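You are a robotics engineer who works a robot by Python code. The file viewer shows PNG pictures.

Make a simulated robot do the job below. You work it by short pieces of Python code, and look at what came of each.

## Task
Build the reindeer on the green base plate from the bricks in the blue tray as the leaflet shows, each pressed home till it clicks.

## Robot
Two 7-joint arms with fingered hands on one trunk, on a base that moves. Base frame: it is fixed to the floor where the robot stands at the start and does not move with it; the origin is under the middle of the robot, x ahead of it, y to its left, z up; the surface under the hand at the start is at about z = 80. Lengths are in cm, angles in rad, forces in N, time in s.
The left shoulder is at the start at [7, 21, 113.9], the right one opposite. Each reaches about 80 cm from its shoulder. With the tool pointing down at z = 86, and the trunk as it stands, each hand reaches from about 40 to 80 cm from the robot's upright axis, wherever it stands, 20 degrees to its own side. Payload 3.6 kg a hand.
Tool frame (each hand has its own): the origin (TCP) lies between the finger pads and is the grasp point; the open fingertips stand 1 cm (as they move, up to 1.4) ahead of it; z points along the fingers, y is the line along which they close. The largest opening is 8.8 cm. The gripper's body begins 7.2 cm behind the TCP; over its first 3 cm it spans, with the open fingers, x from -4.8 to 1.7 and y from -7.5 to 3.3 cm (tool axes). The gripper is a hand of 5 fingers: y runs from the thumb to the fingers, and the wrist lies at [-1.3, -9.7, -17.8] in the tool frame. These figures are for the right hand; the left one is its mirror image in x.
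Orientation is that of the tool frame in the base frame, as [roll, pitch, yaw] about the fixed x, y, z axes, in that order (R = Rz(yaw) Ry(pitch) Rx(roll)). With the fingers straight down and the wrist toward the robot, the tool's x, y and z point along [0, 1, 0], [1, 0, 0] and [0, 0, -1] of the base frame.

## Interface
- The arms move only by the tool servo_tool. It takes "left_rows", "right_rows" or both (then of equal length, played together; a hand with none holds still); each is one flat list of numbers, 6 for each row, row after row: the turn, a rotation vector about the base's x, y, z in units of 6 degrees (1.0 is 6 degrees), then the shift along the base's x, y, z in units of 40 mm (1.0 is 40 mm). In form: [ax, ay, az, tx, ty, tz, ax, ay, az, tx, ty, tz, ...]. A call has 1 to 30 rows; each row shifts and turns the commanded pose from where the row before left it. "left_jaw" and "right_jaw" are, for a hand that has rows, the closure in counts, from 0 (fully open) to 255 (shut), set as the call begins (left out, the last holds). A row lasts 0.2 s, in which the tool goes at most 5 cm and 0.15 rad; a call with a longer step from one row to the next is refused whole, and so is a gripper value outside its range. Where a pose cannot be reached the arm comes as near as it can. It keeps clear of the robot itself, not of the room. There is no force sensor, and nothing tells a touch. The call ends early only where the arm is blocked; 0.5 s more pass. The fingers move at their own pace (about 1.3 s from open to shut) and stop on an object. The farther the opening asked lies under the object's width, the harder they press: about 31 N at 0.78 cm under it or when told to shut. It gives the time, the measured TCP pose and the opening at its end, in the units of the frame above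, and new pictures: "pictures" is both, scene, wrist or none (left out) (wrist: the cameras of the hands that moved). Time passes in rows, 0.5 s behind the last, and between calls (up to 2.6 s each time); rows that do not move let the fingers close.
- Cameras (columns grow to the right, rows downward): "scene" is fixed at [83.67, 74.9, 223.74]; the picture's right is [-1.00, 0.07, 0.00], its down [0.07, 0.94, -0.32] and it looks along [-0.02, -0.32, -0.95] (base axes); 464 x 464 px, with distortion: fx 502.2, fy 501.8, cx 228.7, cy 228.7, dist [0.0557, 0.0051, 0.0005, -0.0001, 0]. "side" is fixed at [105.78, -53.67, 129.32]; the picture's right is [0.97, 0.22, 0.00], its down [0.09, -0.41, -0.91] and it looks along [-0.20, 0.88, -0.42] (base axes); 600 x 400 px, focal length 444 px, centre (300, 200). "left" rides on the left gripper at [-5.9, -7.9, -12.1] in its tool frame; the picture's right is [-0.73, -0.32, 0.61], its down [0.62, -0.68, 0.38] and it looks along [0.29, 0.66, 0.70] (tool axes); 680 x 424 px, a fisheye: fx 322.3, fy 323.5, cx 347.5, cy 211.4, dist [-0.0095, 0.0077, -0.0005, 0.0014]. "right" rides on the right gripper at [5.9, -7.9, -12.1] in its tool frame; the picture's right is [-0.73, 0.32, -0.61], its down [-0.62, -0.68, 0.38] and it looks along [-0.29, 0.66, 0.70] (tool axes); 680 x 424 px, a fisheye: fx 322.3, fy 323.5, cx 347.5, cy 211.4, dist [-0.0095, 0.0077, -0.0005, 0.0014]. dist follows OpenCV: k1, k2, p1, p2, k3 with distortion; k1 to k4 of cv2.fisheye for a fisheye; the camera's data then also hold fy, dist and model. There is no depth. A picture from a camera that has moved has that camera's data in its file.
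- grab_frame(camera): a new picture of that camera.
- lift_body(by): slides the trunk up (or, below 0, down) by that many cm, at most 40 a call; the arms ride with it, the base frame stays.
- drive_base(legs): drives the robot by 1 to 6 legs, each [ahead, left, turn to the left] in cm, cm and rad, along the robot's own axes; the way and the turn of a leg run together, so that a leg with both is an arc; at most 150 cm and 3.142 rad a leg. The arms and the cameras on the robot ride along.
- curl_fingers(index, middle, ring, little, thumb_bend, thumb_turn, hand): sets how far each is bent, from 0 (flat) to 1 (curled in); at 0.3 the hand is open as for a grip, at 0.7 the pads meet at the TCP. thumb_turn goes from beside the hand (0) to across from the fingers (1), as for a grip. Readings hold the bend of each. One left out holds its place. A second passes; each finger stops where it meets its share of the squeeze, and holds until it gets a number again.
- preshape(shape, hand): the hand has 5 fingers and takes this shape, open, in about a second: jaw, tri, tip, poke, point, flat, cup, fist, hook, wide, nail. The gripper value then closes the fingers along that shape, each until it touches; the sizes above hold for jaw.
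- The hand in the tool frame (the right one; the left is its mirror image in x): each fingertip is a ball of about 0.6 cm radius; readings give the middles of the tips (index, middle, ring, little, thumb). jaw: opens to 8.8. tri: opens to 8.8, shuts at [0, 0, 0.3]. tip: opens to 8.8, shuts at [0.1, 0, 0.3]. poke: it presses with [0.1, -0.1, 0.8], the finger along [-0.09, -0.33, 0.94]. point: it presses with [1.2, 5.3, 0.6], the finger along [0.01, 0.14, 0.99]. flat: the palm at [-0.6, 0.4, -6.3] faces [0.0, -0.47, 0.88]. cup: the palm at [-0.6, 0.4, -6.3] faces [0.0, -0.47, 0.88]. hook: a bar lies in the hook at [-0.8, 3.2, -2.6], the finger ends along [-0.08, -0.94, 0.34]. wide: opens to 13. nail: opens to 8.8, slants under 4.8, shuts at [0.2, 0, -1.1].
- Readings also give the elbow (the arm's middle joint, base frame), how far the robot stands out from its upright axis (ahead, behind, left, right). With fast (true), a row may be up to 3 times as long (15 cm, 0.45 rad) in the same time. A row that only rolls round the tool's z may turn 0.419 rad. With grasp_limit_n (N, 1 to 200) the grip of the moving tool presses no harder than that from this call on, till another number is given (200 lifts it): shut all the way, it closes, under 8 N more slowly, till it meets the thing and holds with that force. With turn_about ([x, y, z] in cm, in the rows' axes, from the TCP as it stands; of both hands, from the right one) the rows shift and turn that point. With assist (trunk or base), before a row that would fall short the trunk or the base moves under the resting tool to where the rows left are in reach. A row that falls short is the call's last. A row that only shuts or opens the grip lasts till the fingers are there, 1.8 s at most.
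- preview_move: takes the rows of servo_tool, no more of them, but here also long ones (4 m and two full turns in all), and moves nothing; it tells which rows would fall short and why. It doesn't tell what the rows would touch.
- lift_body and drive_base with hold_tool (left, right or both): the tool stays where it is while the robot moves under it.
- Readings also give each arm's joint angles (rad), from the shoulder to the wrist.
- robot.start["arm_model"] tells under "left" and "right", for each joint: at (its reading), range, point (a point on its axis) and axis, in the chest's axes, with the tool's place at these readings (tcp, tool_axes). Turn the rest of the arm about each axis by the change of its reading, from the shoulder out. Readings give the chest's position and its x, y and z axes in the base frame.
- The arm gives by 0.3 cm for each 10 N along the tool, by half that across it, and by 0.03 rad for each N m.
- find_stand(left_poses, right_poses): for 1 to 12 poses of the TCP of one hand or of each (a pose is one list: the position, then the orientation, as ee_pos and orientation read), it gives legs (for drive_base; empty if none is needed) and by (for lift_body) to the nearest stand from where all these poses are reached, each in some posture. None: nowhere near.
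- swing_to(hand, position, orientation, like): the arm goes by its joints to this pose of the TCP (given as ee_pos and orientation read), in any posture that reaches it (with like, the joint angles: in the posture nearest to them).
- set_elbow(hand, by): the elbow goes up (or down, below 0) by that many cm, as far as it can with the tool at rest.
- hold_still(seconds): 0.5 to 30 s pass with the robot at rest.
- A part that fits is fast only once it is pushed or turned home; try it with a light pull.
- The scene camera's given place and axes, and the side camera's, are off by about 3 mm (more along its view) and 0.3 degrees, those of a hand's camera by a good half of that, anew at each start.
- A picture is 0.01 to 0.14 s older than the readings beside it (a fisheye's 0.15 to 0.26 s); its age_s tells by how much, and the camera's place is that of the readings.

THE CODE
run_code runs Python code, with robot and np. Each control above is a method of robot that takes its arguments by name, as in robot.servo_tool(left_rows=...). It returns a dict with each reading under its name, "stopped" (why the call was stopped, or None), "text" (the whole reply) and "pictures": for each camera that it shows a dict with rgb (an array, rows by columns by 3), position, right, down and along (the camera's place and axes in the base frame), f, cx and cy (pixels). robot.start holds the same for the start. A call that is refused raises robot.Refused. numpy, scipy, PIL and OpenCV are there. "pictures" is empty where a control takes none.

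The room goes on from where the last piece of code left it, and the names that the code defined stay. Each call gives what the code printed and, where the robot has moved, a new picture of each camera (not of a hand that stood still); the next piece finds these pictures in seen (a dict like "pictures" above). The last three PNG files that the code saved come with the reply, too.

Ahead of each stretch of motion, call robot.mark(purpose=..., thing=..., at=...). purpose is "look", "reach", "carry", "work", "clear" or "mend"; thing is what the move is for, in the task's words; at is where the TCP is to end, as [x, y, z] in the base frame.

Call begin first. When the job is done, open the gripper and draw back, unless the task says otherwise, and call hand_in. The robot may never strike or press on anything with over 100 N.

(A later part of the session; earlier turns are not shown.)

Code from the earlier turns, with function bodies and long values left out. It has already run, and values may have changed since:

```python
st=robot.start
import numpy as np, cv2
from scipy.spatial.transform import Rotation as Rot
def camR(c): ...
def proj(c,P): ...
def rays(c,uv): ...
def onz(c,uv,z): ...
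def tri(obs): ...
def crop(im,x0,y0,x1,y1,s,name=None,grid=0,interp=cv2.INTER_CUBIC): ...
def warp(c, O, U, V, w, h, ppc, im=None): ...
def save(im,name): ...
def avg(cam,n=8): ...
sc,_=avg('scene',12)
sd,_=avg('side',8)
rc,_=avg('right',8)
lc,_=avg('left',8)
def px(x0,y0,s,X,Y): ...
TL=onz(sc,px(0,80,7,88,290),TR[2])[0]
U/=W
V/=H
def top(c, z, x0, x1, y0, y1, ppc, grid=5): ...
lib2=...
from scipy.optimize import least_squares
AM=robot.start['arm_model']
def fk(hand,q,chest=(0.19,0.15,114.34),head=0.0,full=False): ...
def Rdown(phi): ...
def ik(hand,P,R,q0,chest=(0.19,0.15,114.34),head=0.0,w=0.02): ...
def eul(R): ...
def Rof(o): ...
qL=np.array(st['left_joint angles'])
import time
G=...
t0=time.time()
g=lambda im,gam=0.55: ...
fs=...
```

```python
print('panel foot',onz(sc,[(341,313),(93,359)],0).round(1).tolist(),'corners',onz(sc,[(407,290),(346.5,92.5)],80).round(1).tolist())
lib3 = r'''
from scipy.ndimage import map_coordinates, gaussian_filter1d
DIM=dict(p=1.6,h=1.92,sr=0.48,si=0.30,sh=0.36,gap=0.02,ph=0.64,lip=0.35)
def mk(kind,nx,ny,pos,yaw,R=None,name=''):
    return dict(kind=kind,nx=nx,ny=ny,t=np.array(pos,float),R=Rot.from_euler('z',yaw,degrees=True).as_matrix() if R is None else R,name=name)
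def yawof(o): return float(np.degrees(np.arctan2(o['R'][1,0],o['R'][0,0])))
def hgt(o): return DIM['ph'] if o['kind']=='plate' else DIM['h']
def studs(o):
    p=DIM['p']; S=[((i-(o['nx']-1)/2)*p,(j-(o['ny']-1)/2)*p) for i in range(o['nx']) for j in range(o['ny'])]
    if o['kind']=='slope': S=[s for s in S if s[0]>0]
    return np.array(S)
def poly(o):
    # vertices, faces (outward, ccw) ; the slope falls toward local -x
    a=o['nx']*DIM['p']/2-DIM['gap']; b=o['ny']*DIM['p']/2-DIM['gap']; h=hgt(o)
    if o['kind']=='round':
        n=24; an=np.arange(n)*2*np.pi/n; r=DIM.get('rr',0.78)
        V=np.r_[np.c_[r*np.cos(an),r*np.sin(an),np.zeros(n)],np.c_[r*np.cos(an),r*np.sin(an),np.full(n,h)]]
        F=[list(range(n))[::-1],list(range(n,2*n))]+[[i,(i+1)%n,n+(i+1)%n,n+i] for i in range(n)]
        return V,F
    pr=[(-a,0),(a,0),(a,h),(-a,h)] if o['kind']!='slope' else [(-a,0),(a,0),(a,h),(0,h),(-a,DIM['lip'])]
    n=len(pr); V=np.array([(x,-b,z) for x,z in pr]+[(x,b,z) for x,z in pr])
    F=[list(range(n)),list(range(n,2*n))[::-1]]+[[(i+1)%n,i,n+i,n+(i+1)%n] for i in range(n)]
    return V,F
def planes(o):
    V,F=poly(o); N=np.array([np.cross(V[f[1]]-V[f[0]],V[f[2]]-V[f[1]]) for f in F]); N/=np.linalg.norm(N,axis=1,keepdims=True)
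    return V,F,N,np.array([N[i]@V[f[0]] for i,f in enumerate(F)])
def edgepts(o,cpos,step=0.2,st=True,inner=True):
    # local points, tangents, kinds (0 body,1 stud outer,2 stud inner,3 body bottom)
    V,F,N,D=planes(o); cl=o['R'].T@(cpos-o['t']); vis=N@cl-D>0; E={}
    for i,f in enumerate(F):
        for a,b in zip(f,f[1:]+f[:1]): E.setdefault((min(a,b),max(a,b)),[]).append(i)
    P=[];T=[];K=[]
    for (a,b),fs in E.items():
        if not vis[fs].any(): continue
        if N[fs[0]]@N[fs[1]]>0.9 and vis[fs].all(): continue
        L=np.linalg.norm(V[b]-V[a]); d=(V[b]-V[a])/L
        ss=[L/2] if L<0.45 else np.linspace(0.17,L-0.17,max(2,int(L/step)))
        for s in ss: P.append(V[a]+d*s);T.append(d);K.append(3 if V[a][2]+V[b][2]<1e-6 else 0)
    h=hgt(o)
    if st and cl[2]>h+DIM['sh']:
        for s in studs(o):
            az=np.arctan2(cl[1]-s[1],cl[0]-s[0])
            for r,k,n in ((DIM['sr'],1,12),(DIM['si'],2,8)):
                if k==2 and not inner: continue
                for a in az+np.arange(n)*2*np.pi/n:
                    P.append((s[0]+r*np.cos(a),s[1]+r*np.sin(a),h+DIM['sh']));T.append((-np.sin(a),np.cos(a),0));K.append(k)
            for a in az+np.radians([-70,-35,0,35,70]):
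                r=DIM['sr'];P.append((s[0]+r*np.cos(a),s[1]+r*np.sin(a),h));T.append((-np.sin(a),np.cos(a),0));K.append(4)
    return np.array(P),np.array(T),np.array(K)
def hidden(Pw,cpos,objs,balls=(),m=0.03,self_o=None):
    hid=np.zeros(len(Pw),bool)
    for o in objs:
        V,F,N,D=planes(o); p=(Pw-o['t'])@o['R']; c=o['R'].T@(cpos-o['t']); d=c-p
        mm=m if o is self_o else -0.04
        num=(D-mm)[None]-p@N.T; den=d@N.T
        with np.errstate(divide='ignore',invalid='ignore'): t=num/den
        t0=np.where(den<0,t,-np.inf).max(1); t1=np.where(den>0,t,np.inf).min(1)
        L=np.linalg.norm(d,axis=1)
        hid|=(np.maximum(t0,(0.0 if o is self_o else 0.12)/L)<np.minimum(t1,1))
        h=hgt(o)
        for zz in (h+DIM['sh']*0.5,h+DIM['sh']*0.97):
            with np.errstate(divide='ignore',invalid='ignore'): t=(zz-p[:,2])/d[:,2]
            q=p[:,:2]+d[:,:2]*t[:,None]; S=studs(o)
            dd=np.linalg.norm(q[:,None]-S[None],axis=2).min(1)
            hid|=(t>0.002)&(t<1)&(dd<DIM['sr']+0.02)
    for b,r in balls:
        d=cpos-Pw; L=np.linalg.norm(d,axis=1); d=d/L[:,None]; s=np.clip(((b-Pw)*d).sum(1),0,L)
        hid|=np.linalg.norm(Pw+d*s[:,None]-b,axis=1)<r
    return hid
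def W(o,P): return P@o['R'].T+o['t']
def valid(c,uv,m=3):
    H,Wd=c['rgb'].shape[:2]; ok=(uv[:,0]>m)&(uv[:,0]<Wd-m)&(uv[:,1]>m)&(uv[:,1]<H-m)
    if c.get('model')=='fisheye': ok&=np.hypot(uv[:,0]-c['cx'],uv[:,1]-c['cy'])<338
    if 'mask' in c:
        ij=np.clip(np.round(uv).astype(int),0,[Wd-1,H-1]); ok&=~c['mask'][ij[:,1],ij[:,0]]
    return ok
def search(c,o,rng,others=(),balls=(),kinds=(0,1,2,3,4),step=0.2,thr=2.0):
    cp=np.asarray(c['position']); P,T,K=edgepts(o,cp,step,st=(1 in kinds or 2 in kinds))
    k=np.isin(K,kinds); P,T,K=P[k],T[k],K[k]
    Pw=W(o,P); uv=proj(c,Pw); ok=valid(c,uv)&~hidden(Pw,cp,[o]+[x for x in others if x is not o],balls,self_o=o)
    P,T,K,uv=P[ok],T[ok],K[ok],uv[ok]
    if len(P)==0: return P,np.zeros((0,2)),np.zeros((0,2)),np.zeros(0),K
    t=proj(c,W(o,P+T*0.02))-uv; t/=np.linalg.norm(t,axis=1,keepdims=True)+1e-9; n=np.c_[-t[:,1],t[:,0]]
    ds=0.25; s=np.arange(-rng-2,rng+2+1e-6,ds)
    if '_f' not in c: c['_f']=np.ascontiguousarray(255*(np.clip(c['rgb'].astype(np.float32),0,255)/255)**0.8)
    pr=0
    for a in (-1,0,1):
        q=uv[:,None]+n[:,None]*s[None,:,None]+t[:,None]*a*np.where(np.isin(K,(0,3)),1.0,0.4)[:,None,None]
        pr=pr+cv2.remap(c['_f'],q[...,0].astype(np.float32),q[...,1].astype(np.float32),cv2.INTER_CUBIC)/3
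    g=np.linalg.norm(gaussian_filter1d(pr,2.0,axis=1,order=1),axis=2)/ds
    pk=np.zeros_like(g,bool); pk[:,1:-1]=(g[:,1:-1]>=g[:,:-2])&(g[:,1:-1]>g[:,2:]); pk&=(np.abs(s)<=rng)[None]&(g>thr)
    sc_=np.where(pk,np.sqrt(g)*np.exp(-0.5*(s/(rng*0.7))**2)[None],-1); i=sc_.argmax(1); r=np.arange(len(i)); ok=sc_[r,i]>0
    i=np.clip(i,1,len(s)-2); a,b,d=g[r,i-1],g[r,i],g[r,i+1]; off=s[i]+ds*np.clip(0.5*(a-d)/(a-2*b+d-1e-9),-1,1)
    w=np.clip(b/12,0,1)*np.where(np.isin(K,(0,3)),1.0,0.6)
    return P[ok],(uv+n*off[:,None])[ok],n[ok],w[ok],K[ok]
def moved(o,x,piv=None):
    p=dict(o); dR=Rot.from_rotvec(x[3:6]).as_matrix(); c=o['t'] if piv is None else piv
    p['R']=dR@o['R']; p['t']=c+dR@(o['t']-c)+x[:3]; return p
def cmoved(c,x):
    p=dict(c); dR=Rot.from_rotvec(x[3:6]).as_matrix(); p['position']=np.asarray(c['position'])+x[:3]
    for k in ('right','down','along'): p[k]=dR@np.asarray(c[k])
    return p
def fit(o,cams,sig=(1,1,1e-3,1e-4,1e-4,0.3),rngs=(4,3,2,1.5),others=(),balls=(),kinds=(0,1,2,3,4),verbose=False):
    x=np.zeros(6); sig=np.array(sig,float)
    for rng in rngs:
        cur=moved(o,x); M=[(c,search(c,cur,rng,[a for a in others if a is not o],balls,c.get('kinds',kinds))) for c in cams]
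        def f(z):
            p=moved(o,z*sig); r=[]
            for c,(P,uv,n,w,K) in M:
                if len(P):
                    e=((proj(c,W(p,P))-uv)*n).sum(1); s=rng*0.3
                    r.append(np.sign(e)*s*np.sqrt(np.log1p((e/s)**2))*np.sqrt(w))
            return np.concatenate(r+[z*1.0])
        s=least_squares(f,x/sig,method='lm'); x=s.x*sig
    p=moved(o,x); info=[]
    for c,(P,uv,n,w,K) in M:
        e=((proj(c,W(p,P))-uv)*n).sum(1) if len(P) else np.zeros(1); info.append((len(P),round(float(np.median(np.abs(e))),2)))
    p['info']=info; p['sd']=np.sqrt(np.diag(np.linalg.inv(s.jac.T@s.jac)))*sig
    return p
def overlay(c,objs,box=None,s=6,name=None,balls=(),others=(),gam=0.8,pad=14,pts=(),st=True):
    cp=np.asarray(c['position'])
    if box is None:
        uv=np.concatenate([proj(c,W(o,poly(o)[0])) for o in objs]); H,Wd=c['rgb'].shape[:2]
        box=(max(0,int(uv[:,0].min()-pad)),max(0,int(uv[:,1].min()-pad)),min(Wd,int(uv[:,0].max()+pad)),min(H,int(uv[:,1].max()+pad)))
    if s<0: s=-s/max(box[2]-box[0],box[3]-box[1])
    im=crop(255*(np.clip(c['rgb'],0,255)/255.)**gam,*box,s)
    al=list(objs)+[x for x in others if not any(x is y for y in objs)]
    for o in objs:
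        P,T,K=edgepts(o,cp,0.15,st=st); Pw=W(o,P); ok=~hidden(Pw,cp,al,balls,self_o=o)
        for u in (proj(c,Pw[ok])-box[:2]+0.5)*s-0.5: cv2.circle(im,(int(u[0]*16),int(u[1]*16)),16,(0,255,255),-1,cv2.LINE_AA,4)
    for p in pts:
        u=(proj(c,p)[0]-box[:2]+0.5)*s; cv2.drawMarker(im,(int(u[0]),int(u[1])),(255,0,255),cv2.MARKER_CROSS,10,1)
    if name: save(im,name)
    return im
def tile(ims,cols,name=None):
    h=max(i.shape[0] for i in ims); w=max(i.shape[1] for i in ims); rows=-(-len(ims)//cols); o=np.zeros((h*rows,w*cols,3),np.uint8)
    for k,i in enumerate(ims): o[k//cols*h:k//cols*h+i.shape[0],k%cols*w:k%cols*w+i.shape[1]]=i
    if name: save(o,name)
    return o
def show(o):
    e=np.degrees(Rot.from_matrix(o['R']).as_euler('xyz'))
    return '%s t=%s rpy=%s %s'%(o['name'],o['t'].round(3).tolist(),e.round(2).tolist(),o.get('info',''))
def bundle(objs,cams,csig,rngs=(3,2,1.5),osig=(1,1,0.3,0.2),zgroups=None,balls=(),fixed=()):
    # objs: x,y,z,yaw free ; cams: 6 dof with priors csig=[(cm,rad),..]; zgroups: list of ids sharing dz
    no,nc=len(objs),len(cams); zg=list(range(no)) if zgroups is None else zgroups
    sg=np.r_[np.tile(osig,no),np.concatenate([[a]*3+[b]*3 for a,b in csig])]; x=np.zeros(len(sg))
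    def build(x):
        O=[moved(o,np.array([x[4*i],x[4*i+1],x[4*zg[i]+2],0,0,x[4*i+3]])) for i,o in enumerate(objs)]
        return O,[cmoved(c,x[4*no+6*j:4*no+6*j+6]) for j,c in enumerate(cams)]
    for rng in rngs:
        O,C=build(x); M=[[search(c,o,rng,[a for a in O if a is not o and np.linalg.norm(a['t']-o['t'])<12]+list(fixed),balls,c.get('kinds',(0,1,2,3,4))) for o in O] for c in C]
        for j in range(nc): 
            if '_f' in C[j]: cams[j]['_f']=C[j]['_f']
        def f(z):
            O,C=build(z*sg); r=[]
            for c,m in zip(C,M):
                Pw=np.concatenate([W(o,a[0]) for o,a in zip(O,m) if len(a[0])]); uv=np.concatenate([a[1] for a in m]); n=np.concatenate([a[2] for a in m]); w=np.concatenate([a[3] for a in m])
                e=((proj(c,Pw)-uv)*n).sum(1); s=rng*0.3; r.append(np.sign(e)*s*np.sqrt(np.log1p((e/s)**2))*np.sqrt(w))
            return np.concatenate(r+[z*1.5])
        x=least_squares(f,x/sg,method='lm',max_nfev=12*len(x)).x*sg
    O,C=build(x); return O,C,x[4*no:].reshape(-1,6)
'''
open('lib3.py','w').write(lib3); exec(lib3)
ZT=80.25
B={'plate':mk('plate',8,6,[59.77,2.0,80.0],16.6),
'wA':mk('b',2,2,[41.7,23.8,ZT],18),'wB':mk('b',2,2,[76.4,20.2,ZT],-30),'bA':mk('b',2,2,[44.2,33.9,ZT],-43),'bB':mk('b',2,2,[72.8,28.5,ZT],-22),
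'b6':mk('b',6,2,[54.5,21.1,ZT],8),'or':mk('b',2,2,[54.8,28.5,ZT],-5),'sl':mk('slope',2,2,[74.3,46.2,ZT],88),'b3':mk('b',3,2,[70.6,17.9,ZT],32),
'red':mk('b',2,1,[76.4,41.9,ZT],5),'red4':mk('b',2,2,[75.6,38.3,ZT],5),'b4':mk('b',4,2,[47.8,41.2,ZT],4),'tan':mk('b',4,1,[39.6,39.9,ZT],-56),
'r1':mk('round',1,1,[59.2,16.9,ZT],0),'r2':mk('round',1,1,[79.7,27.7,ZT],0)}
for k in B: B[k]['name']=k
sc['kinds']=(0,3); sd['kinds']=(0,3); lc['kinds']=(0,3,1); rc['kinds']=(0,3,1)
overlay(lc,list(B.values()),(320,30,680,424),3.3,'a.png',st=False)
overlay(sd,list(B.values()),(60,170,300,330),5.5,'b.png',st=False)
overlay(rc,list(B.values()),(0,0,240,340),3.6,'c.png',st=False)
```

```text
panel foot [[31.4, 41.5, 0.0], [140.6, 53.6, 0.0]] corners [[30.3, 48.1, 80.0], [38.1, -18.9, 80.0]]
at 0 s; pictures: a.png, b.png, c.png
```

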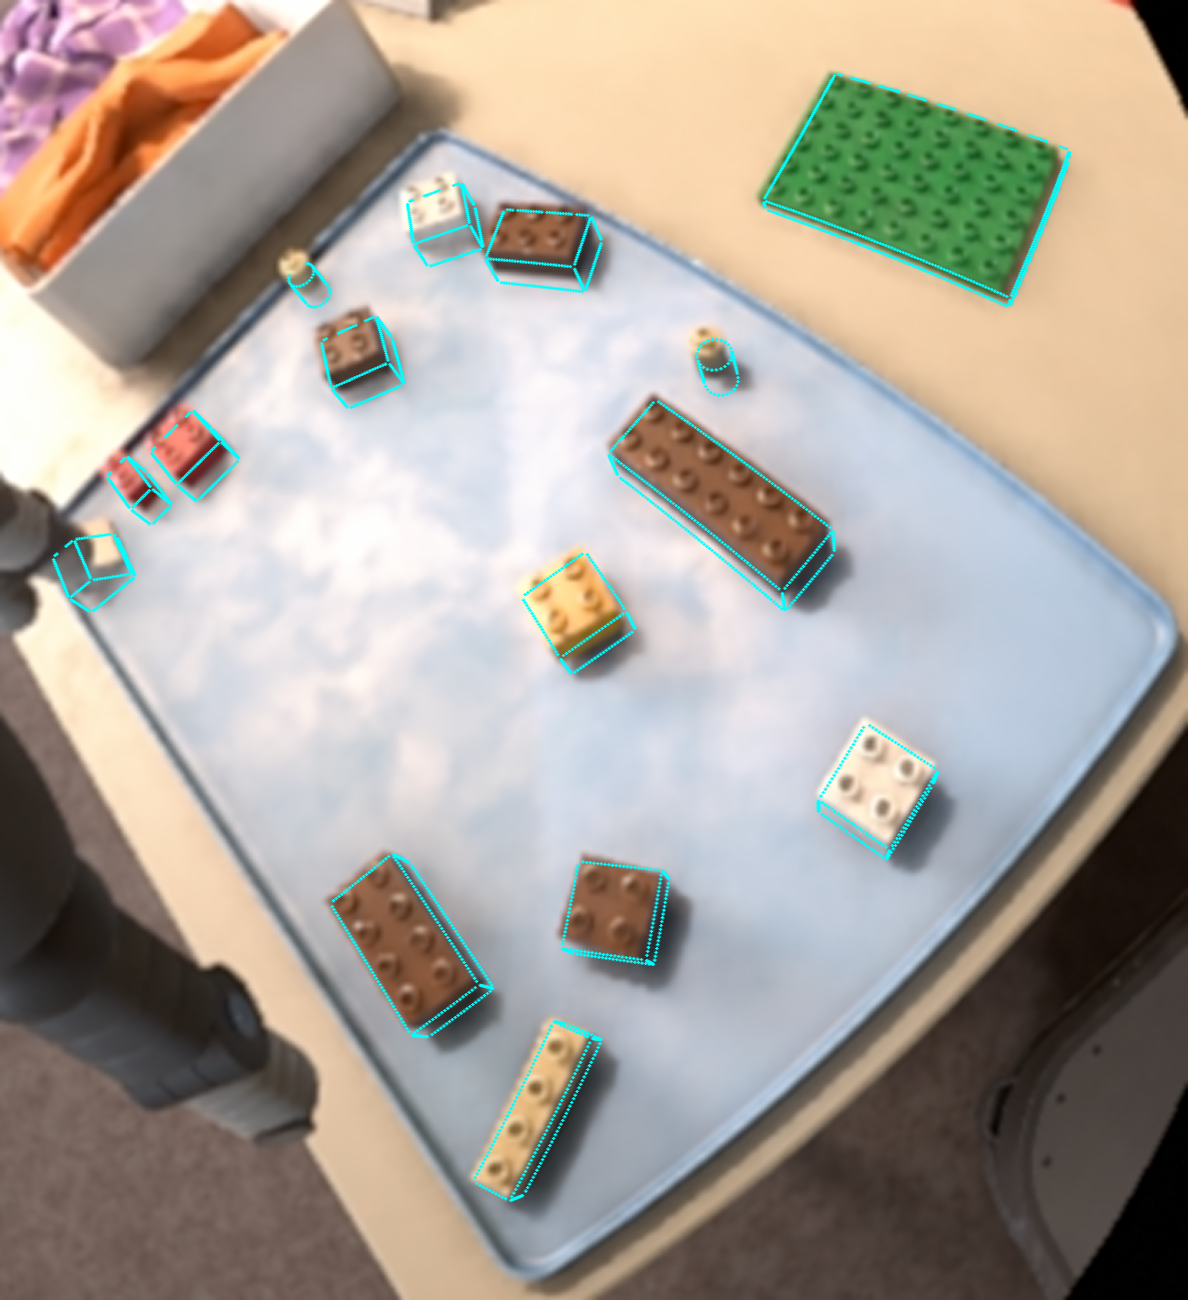

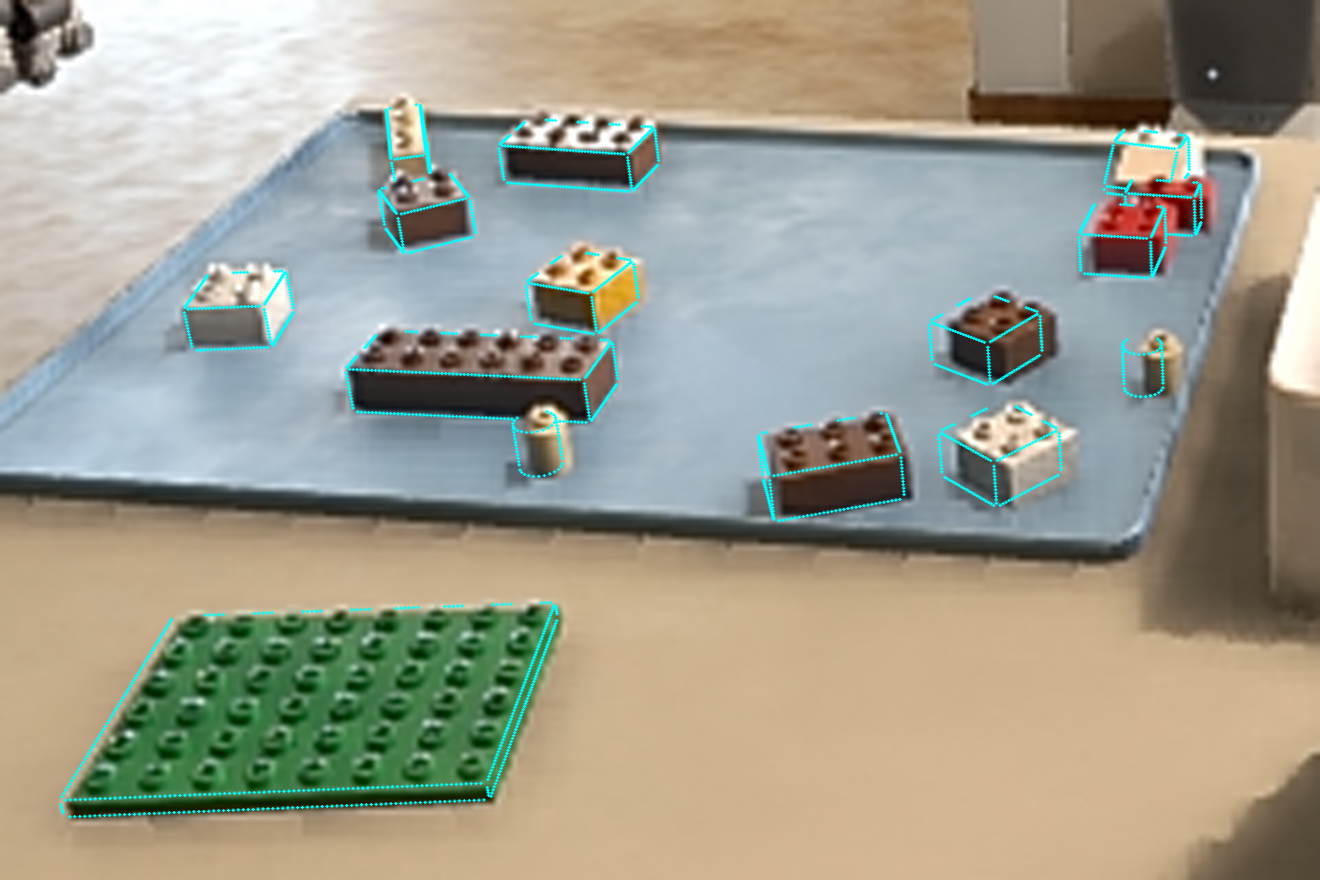

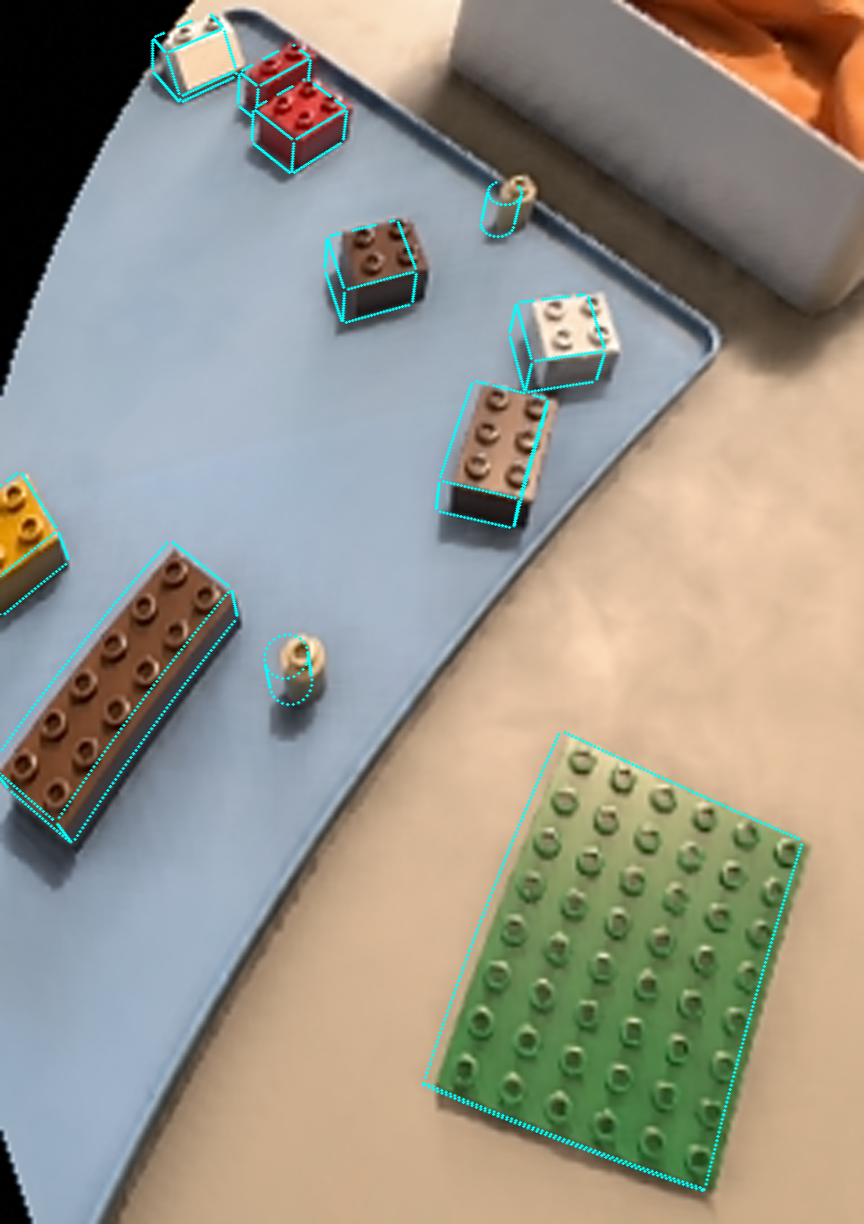

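```python
for k,d in {'wB':(.7,-.1),'bB':(.8,-.1),'sl':(.6,0),'b3':(.4,-.2),'red':(.5,0),'red4':(.4,0),'r1':(.5,0),'r2':(.9,0),'or':(.3,0),'b6':(.1,-.1)}.items(): B[k]['t'][:2]+=d
t0=time.time()
names=list(B); zg=[0]+[1]*(len(names)-1)
O,C,dx=bundle([B[k] for k in names],[sc,sd,lc,rc],[(0.3,0.005),(0.3,0.005),(0.2,0.005),(0.2,0.005)],rngs=(5,3,2,1.5),zgroups=zg)
print(time.time()-t0); print(dx.round(4))
for o in O: print(show(o))
overlay(C[2],O,(320,30,680,424),3.3,'a.png',st=False)
overlay(C[1],O,(60,170,300,330),5.5,'b.png',st=False)
overlay(C[3],O,(0,0,240,340),3.6,'c.png',st=True)
```

```text
20.161375761032104
[[ 2.399e-01  1.209e-01  1.373e-01 -9.000e-04 -5.100e-03 -1.000e-04]
 [ 2.369e-01 -4.570e-01 -1.820e-02  9.000e-04 -2.100e-03  1.700e-03]
 [-2.736e-01  1.334e-01  2.840e-01 -2.400e-03  6.800e-03  1.100e-03]
 [ 8.870e-02  1.590e-02 -4.570e-02  1.300e-03 -1.000e-04  1.000e-04]]
plate t=[60.017, 1.751, 79.573] rpy=[0.0, 0.0, 16.42] 
wA t=[41.473, 23.658, 80.022] rpy=[0.0, 0.0, 18.99] 
wB t=[77.179, 19.959, 80.022] rpy=[0.0, 0.0, -29.94] 
bA t=[43.947, 33.991, 80.022] rpy=[0.0, 0.0, -50.63] 
bB t=[73.567, 28.501, 80.022] rpy=[0.0, 0.0, -21.86] 
b6 t=[54.552, 20.877, 80.022] rpy=[0.0, 0.0, 7.97] 
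or t=[54.893, 28.577, 80.022] rpy=[0.0, 0.0, -8.74] 
sl t=[74.956, 46.091, 80.022] rpy=[0.0, 0.0, 85.04] 
b3 t=[71.018, 17.676, 80.022] rpy=[0.0, 0.0, 33.28] 
red t=[76.947, 42.096, 80.022] rpy=[0.0, 0.0, 9.11] 
red4 t=[76.087, 38.498, 80.022] rpy=[0.0, 0.0, 7.76] 
b4 t=[47.681, 41.465, 80.022] rpy=[0.0, 0.0, 5.6] 
tan t=[39.277, 40.106, 80.022] rpy=[0.0, 0.0, -55.42] 
r1 t=[59.701, 16.596, 80.022] rpy=[0.0, 0.0, 3.14] 
r2 t=[80.6, 27.66, 80.022] rpy=[0.0, 0.0, -0.24]
at 0 s; pictures: a.png, b.png, c.png
```

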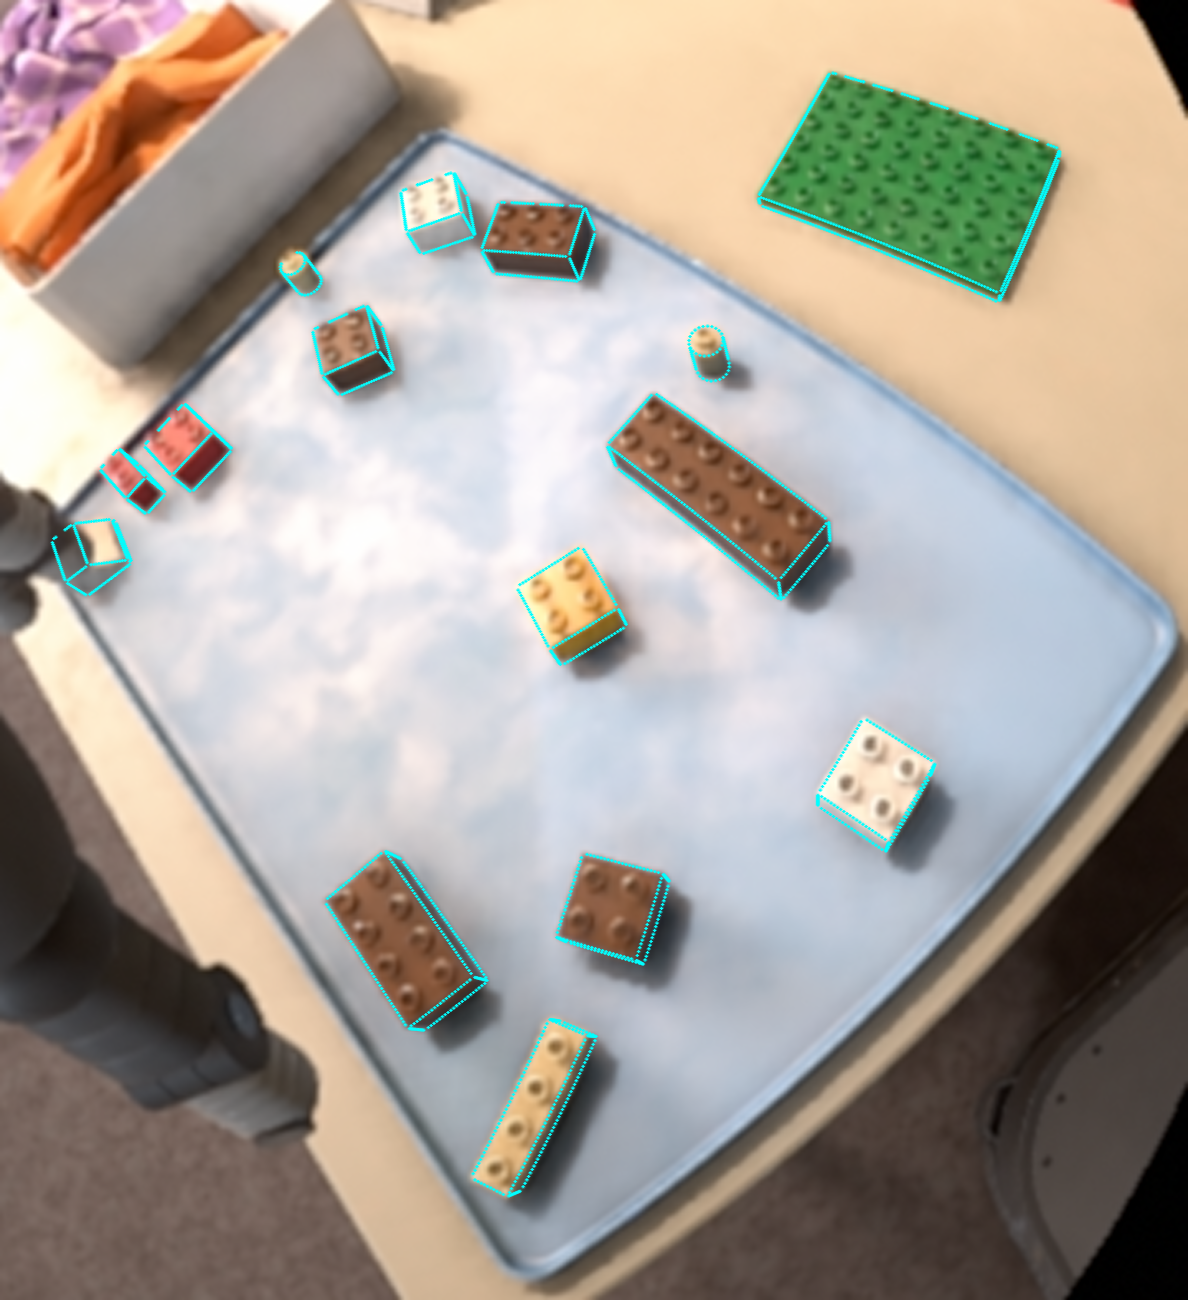

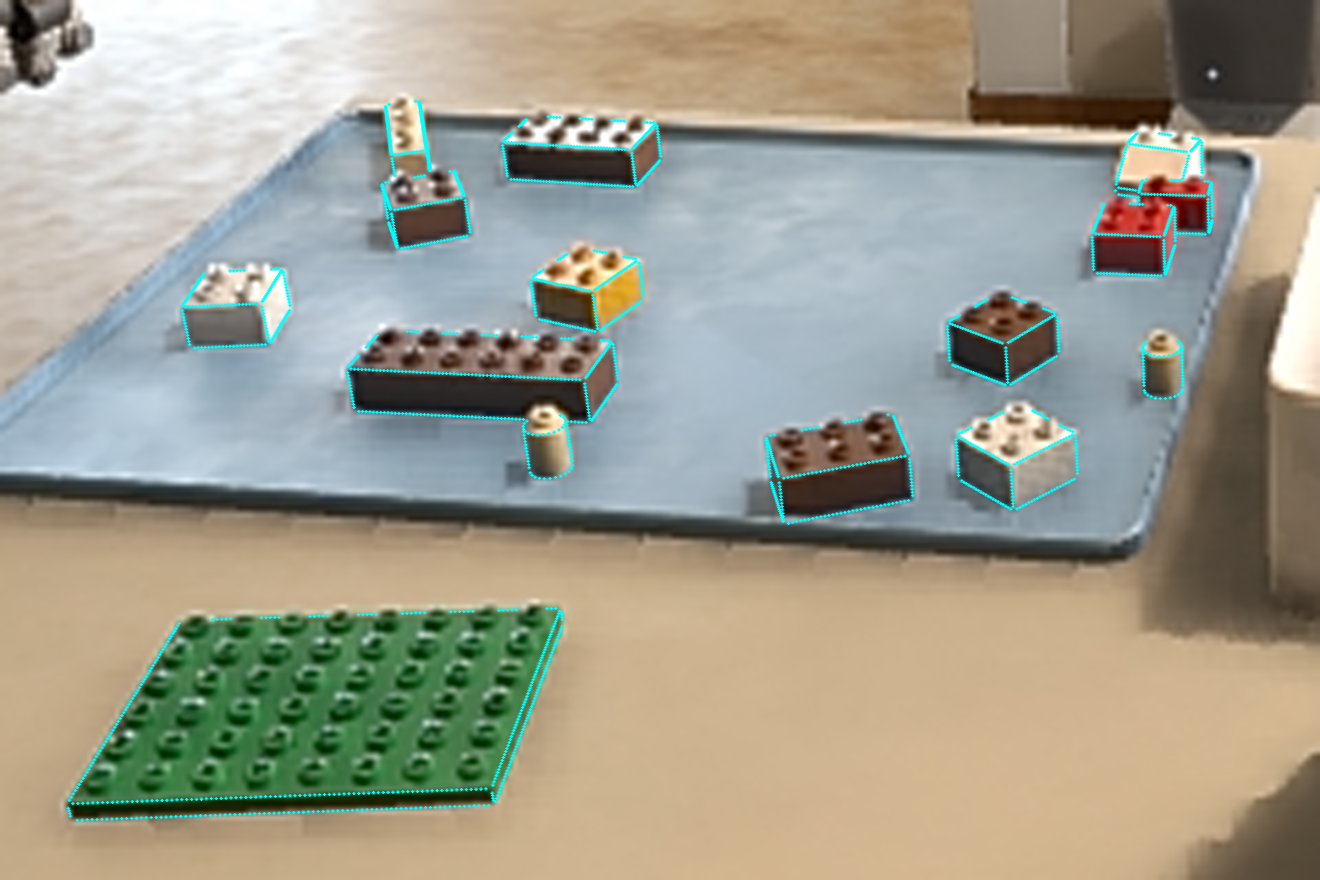

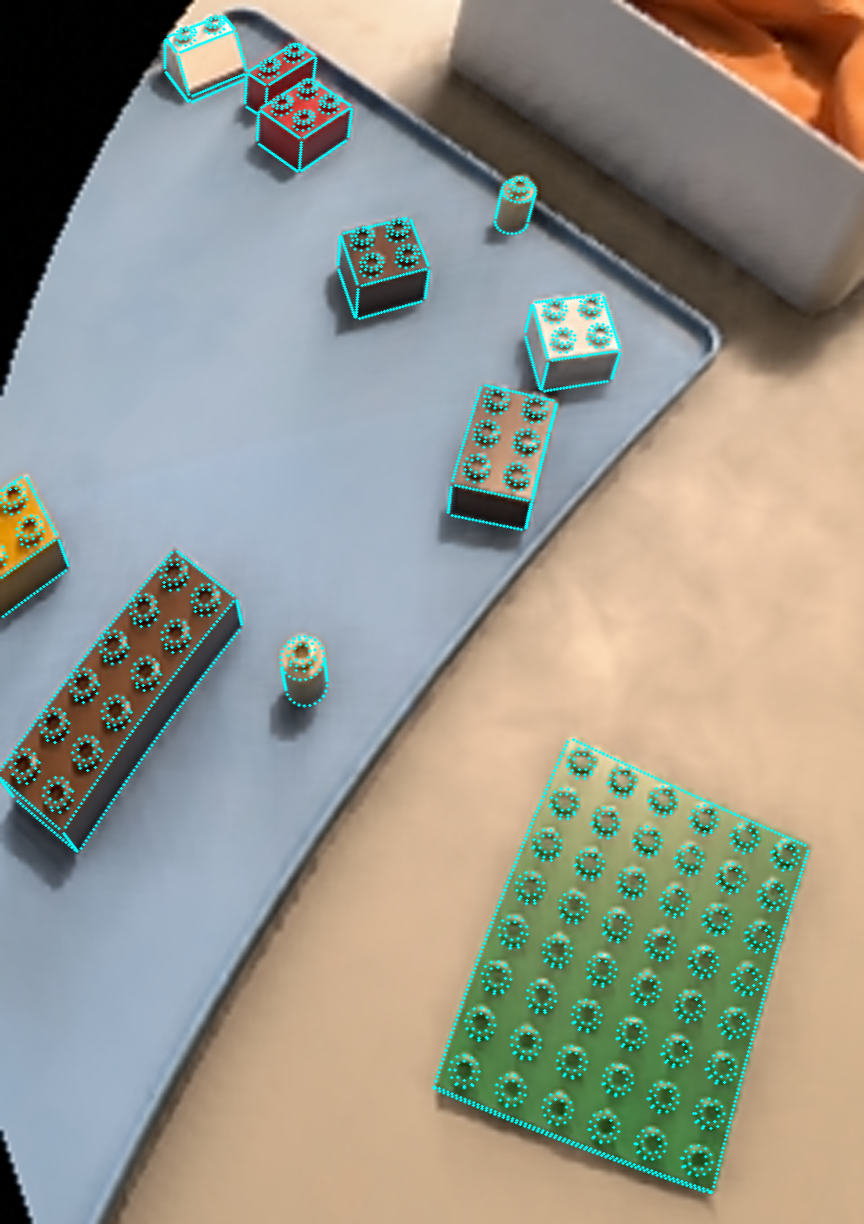

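```python
B={o['name']:o for o in O}; B0={k:dict(v) for k,v in B.items()}; CAL=dict(scene=dx[0],side=dx[1])
lib4=r'''
class Arm:
    def __init__(s,hand):
        m=AM[hand]; s.hand=hand; s.rg=np.array(m['range']); A=[];Pp=[]
        R=np.eye(3);t=np.zeros(3)
        for i in range(7):
            p=np.array(m['point'][i]); a=np.array(m['axis'][i]); a/=np.linalg.norm(a)
            A.append(R@a);Pp.append(R@p+t); Ri=Rot.from_rotvec(-a*m['at'][i]).as_matrix(); t=R@(p-Ri@p)+t; R=R@Ri
        s.A=np.array(A); s.P=np.array(Pp); s.R0=R@np.array(m['tool_axes']).T; s.t0=R@np.array(m['tcp'])+t
        s.S=s.P[1]; s.W=s.P[5]; s.wt=s.R0.T@(s.W-s.t0)
        s.q4=np.linspace(0.0,2.7,400); s.w=Rot.from_rotvec(s.q4[:,None]*s.A[3]).apply(s.W-s.P[3])+s.P[3]-s.S; s.d=np.linalg.norm(s.w,axis=1); s.i0=s.d.argmax()
    def dec(s,R,a,b,c):
        # R=Ra(x)Rb(y)Rc(z), a,c perpendicular to b ; two branches
        off=np.arctan2(np.cross(a,c)@b,a@c); F=np.stack([np.cross(b,a),b,a],1); F,_=Rot.align_vectors(F.T,np.eye(3))
        e=(F.inv()*R*Rot.from_rotvec(b*off)*F).as_euler('ZYZ'); e2=np.c_[e[:,0]+np.pi,-e[:,1],e[:,2]+np.pi]
        return [((x-[0,off,0])+np.pi)%(2*np.pi)-np.pi for x in (e,e2)]
    def sols(s,P,R,chest,head,n=72):
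        C=Rot.from_euler('z',head).as_matrix(); P=C.T@(np.asarray(P,float)-chest); R=C.T@R
        w=P+R@s.wt-s.S; d=np.linalg.norm(w)
        if d>s.d.max() or d<s.d[-1]: return None,s.d.max()-d
        q4=np.interp(d,s.d[s.i0:][::-1],s.q4[s.i0:][::-1]); R4=Rot.from_rotvec(q4*s.A[3]); w0=R4.apply(s.W-s.P[3])+s.P[3]-s.S
        ax=np.cross(w0,w); R1=Rot.from_rotvec(ax/np.linalg.norm(ax)*np.arccos(np.clip(w0@w/d/np.linalg.norm(w0),-1,1)))
        Rs=Rot.from_rotvec(np.linspace(-np.pi,np.pi,n,endpoint=False)[:,None]*w/d)*R1
        Rw=(Rs*R4).inv()*Rot.from_matrix(R@s.R0.T); el=(Rs.apply(s.P[3]-s.S)+s.S)@C.T+chest
        Q=[np.c_[a,np.full(n,q4),b,el] for a in s.dec(Rs,*s.A[:3]) for b in s.dec(Rw,*s.A[4:])]
        return np.concatenate(Q),s.d.max()-d
    def best(s,P,R,chest,head,near=None):
        Q,sl=s.sols(P,R,np.asarray(chest,float),head)
        if Q is None: return sl/5-0.5 if sl<0 else -1,None,sl
        mg=np.minimum(Q[:,:7]-s.rg[:,0],s.rg[:,1]-Q[:,:7]).min(1)
        if near is not None: mg=np.where(np.sign(Q[:,5])==np.sign(near[5]),mg,-3)
        mg=np.where(Q[:,9]>90,mg,-3)
        i=mg.argmax(); return mg[i],Q[i],sl
'''
open('lib4.py','w').write(lib4); exec(lib4)
import warnings; warnings.filterwarnings('ignore')
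AL=Arm('left'); AR=Arm('right')
m,q,sl=AL.best([60,2,85],Rdown(-73),[0.19,0.15,114.34],0,qL); print(m,q.round(2),fk('left',q[:7]))
G={'wA':([41.5,23.7,81.3],-71),'wB':([77.2,20,81.3],-30),'bA':([44,34,81.3],-50),'bB':([73.6,28.5,81.3],-22),
'b6':([54.5,20.9,81.3],-82),'or':([54.9,28.6,81.3],-9),'sl':([75,46.1,81.3],-5),'b3':([71,17.7,81.3],-57),'red':([77,42.1,81.3],9),
'tan':([39.3,40.1,81.3],-55),'r1':([59.7,16.6,81.3],-45),'r2':([80.6,27.7,81.3],-45),'r2b':([80.6,27.7,81.3],6),
'p1':([63,2.7,81.5],-73.6),'p2':([57,0.8,81.5],-73.6),'p3':([63,0,96],-73.6),'p4':([57,0.8,92],-73.6)}
nrm=np.array([np.cos(np.radians(6.5)),np.sin(np.radians(6.5))])
foot=np.array([(23.5,21.2),(13.5,23),(26.2,12.7),(26.8,5),(26.8,-5),(26.2,-12.7),(23.5,-21.2),(0,23.2),(-20,21)])
res=[]
for th in (0,-15,-30,-45):
    c,s_=np.cos(np.radians(th)),np.sin(np.radians(th)); ext=(foot@np.array([[c,s_],[-s_,c]])@nrm).max()
    for y in (0,5,10,15,20):
        x=(35.9-2.5-ext-y*nrm[1])/nrm[0]
        for z in (110,114.3,118):
            r={k:AL.best(p,Rdown(ph),[x,y,z],np.radians(th),qL) for k,(p,ph) in G.items()}
            ms=sorted((round(float(v[0]),2),k) for k,v in r.items())
            print(th,round(x,1),y,z,ms[:4],'slack',round(min(v[2] for v in r.values()),1))
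```

```text
0.6842175658949166 [  1.51   0.36  -1.86   1.14   2.09  -0.73  -0.75  36.53  29.13 111.34] (array([60.01842962,  2.00906016, 85.01610518]), array([[ 9.56328228e-01,  2.92308822e-01,  1.05897419e-04],
       [ 2.92300695e-01, -9.56332173e-01, -1.41676264e-04],
       [ 6.25900556e-05,  1.65252826e-04, -1.00000903e+00]]))
0 6.0 0 110 [(-1.39, 'r2'), (-0.55, 'sl'), (0.28, 'wA'), (0.43, 'bA')] slack -4.4
0 6.0 0 114.3 [(-1.55, 'r2'), (-0.73, 'sl'), (-0.57, 'r2b'), (-0.54, 'red')] slack -5.3
0 6.0 0 118 [(-1.74, 'r2'), (-0.93, 'sl'), (-0.77, 'r2b'), (-0.74, 'red')] slack -6.2
0 5.4 5 110 [(-1.31, 'r2'), (0.23, 'wA'), (0.34, 'bA'), (0.37, 'tan')] slack -4.0
0 5.4 5 114.3 [(-1.48, 'r2'), (-0.6, 'r2b'), (0.3, 'wA'), (0.39, 'sl')] slack -4.9
0 5.4 5 118 [(-1.67, 'r2'), (-0.81, 'r2b'), (-0.63, 'sl'), (-0.54, 'red')] slack -5.8
0 4.8 10 110 [(-1.31, 'r2'), (-0.54, 'r2b'), (0.22, 'wA'), (0.27, 'bA')] slack -4.1
0 4.8 10 114.3 [(-1.48, 'r2'), (-0.72, 'r2b'), (0.28, 'wB'), (0.29, 'wA')] slack -4.9
0 4.8 10 118 [(-1.67, 'r2'), (-0.92, 'r2b'), (-0.68, 'wB'), (0.37, 'wA')] slack -5.8
0 4.3 15 110 [(-1.39, 'r2'), (-0.74, 'r2b'), (-0.53, 'wB'), (0.19, 'tan')] slack -4.5
0 4.3 15 114.3 [(-1.56, 'r2'), (-0.92, 'r2b'), (-0.71, 'wB'), (0.26, 'tan')] slack -5.3
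0 4.3 15 118 [(-1.75, 'r2'), (-1.12, 'r2b'), (-0.91, 'wB'), (0.29, 'p1')] slack -6.2
0 3.7 20 110 [(-1.55, 'r2'), (-1.02, 'r2b'), (-0.84, 'wB'), (-0.0, 'p3')] slack -5.2
0 3.7 20 114.3 [(-1.71, 'r2'), (-1.19, 'r2b'), (-1.02, 'wB'), (-0.55, 'p1')] slack -6.1
0 3.7 20 118 [(-1.9, 'r2'), (-1.39, 'r2b'), (-1.22, 'wB'), (-0.75, 'p1')] slack -7.0
-15 3.8 0 110 [(-0.94, 'r2'), (0.22, 'wA'), (0.39, 'or'), (0.41, 'bA')] slack -2.2
-15 3.8 0 114.3 [(-1.11, 'r2'), (0.29, 'wA'), (0.33, 'sl'), (0.45, 'or')] slack -3.0
-15 3.8 0 118 [(-1.3, 'r2'), (-0.66, 'sl'), (0.37, 'wA'), (0.42, 'red')] slack -4.0
-15 3.2 5 110 [(-0.81, 'r2'), (0.16, 'wA'), (0.3, 'bA'), (0.35, 'or')] slack -1.5
-15 3.2 5 114.3 [(-0.99, 'r2'), (0.23, 'wA'), (0.37, 'bA'), (0.41, 'or')] slack -2.4
-15 3.2 5 118 [(-1.18, 'r2'), (0.31, 'wA'), (0.44, 'bA'), (0.48, 'or')] slack -3.4
-15 2.7 10 110 [(-0.77, 'r2'), (0.13, 'wA'), (0.21, 'bA'), (0.24, 'tan')] slack -1.3
-15 2.7 10 114.3 [(-0.94, 'r2'), (0.2, 'wA'), (0.28, 'bA'), (0.31, 'tan')] slack -2.2
-15 2.7 10 118 [(-1.14, 'r2'), (0.28, 'wA'), (0.36, 'bA'), (0.39, 'tan')] slack -3.2
-15 2.1 15 110 [(-0.81, 'r2'), (0.13, 'wA'), (0.14, 'tan'), (0.16, 'bA')] slack -1.5
-15 2.1 15 114.3 [(-0.98, 'r2'), (0.21, 'tan'), (0.21, 'wA'), (0.23, 'bA')] slack -2.4
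-15 2.1 15 118 [(-1.18, 'r2'), (0.22, 'r2b'), (0.28, 'wA'), (0.29, 'tan')] slack -3.4
-15 1.5 20 110 [(-0.93, 'r2'), (0.07, 'tan'), (0.13, 'bA'), (0.17, 'wA')] slack -2.1
-15 1.5 20 114.3 [(-1.1, 'r2'), (-0.53, 'r2b'), (0.15, 'tan'), (0.21, 'bA')] slack -3.0
-15 1.5 20 118 [(-1.29, 'r2'), (-0.73, 'r2b'), (-0.55, 'wB'), (0.23, 'tan')] slack -4.0
-30 1.9 0 110 [(-0.7, 'r2'), (0.23, 'wA'), (0.33, 'bA'), (0.33, 'tan')] slack -1.0
-30 1.9 0 114.3 [(-0.87, 'r2'), (0.28, 'tan'), (0.3, 'wA'), (0.34, 'bA')] slack -1.9
-30 1.9 0 118 [(-1.07, 'r2'), (-0.65, 'sl'), (0.28, 'tan'), (0.37, 'wA')] slack -2.9
-30 1.3 5 110 [(-0.5, 'r2'), (0.14, 'wA'), (0.29, 'tan'), (0.3, 'or')] slack -0.0
-30 1.3 5 114.3 [(-0.68, 'r2'), (0.21, 'wA'), (0.29, 'tan'), (0.37, 'or')] slack -0.9
-30 1.3 5 118 [(-0.88, 'r2'), (0.29, 'wA'), (0.32, 'tan'), (0.44, 'or')] slack -1.9
-30 0.8 10 110 [(0.08, 'wA'), (0.21, 'bA'), (0.26, 'or'), (0.28, 'tan')] slack 0.5
-30 0.8 10 114.3 [(-0.57, 'r2'), (0.16, 'wA'), (0.28, 'bA'), (0.31, 'tan')] slack -0.4
-30 0.8 10 118 [(-0.78, 'r2'), (0.24, 'wA'), (0.36, 'bA'), (0.37, 'tan')] slack -1.4
-30 0.2 15 110 [(0.06, 'wA'), (0.13, 'bA'), (0.16, 'tan'), (0.26, 'or')] slack 0.7
-30 0.2 15 114.3 [(-0.55, 'r2'), (0.13, 'wA'), (0.2, 'bA'), (0.23, 'tan')] slack -0.2
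-30 0.2 15 118 [(-0.75, 'r2'), (0.22, 'wA'), (0.28, 'bA'), (0.31, 'tan')] slack -1.2
-30 -0.4 20 110 [(0.06, 'tan'), (0.07, 'wA'), (0.08, 'bA'), (0.29, 'or')] slack 0.4
-30 -0.4 20 114.3 [(-0.6, 'r2'), (0.14, 'tan'), (0.14, 'wA'), (0.16, 'bA')] slack -0.5
-30 -0.4 20 118 [(-0.81, 'r2'), (0.22, 'tan'), (0.23, 'wA'), (0.24, 'bA')] slack -1.5
-45 2.2 0 110 [(0.2, 'wA'), (0.25, 'bA'), (0.25, 'tan'), (0.36, 'r2')] slack 0.4
-45 2.2 0 114.3 [(-0.6, 'r2'), (0.19, 'tan'), (0.22, 'wA'), (0.3, 'bA')] slack -0.5
-45 2.2 0 118 [(-0.8, 'r2'), (-0.67, 'sl'), (0.09, 'tan'), (0.2, 'wA')] slack -1.5
-45 1.6 5 110 [(0.15, 'wA'), (0.21, 'bA'), (0.21, 'tan'), (0.27, 'or')] slack 1.9
-45 1.6 5 114.3 [(0.22, 'wA'), (0.24, 'tan'), (0.27, 'bA'), (0.34, 'or')] slack 0.9
-45 1.6 5 118 [(-0.52, 'r2'), (0.17, 'tan'), (0.29, 'bA'), (0.29, 'wA')] slack -0.1
-45 1.1 10 110 [(0.05, 'wA'), (0.16, 'tan'), (0.18, 'bA'), (0.2, 'or')] slack 2.9
-45 1.1 10 114.3 [(0.13, 'wA'), (0.2, 'tan'), (0.25, 'bA'), (0.27, 'or')] slack 1.9
-45 1.1 10 118 [(0.19, 'tan'), (0.21, 'wA'), (0.3, 'bA'), (0.34, 'or')] slack 0.9
-45 0.5 15 110 [(-0.01, 'wA'), (0.13, 'bA'), (0.14, 'tan'), (0.16, 'or')] slack 3.5
-45 0.5 15 114.3 [(0.07, 'wA'), (0.2, 'bA'), (0.2, 'tan'), (0.23, 'or')] slack 2.5
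-45 0.5 15 118 [(0.15, 'wA'), (0.25, 'tan'), (0.28, 'bA'), (0.31, 'or')] slack 1.5
-45 -0.1 20 110 [(-0.04, 'wA'), (0.04, 'bA'), (0.09, 'tan'), (0.15, 'or')] slack 3.6
-45 -0.1 20 114.3 [(0.04, 'wA'), (0.12, 'bA'), (0.16, 'tan'), (0.22, 'or')] slack 2.7
-45 -0.1 20 118 [(0.13, 'wA'), (0.2, 'bA'), (0.24, 'tan'), (0.3, 'or')] slack 1.6
at 0 s; pictures: none, as the robot has not moved
```

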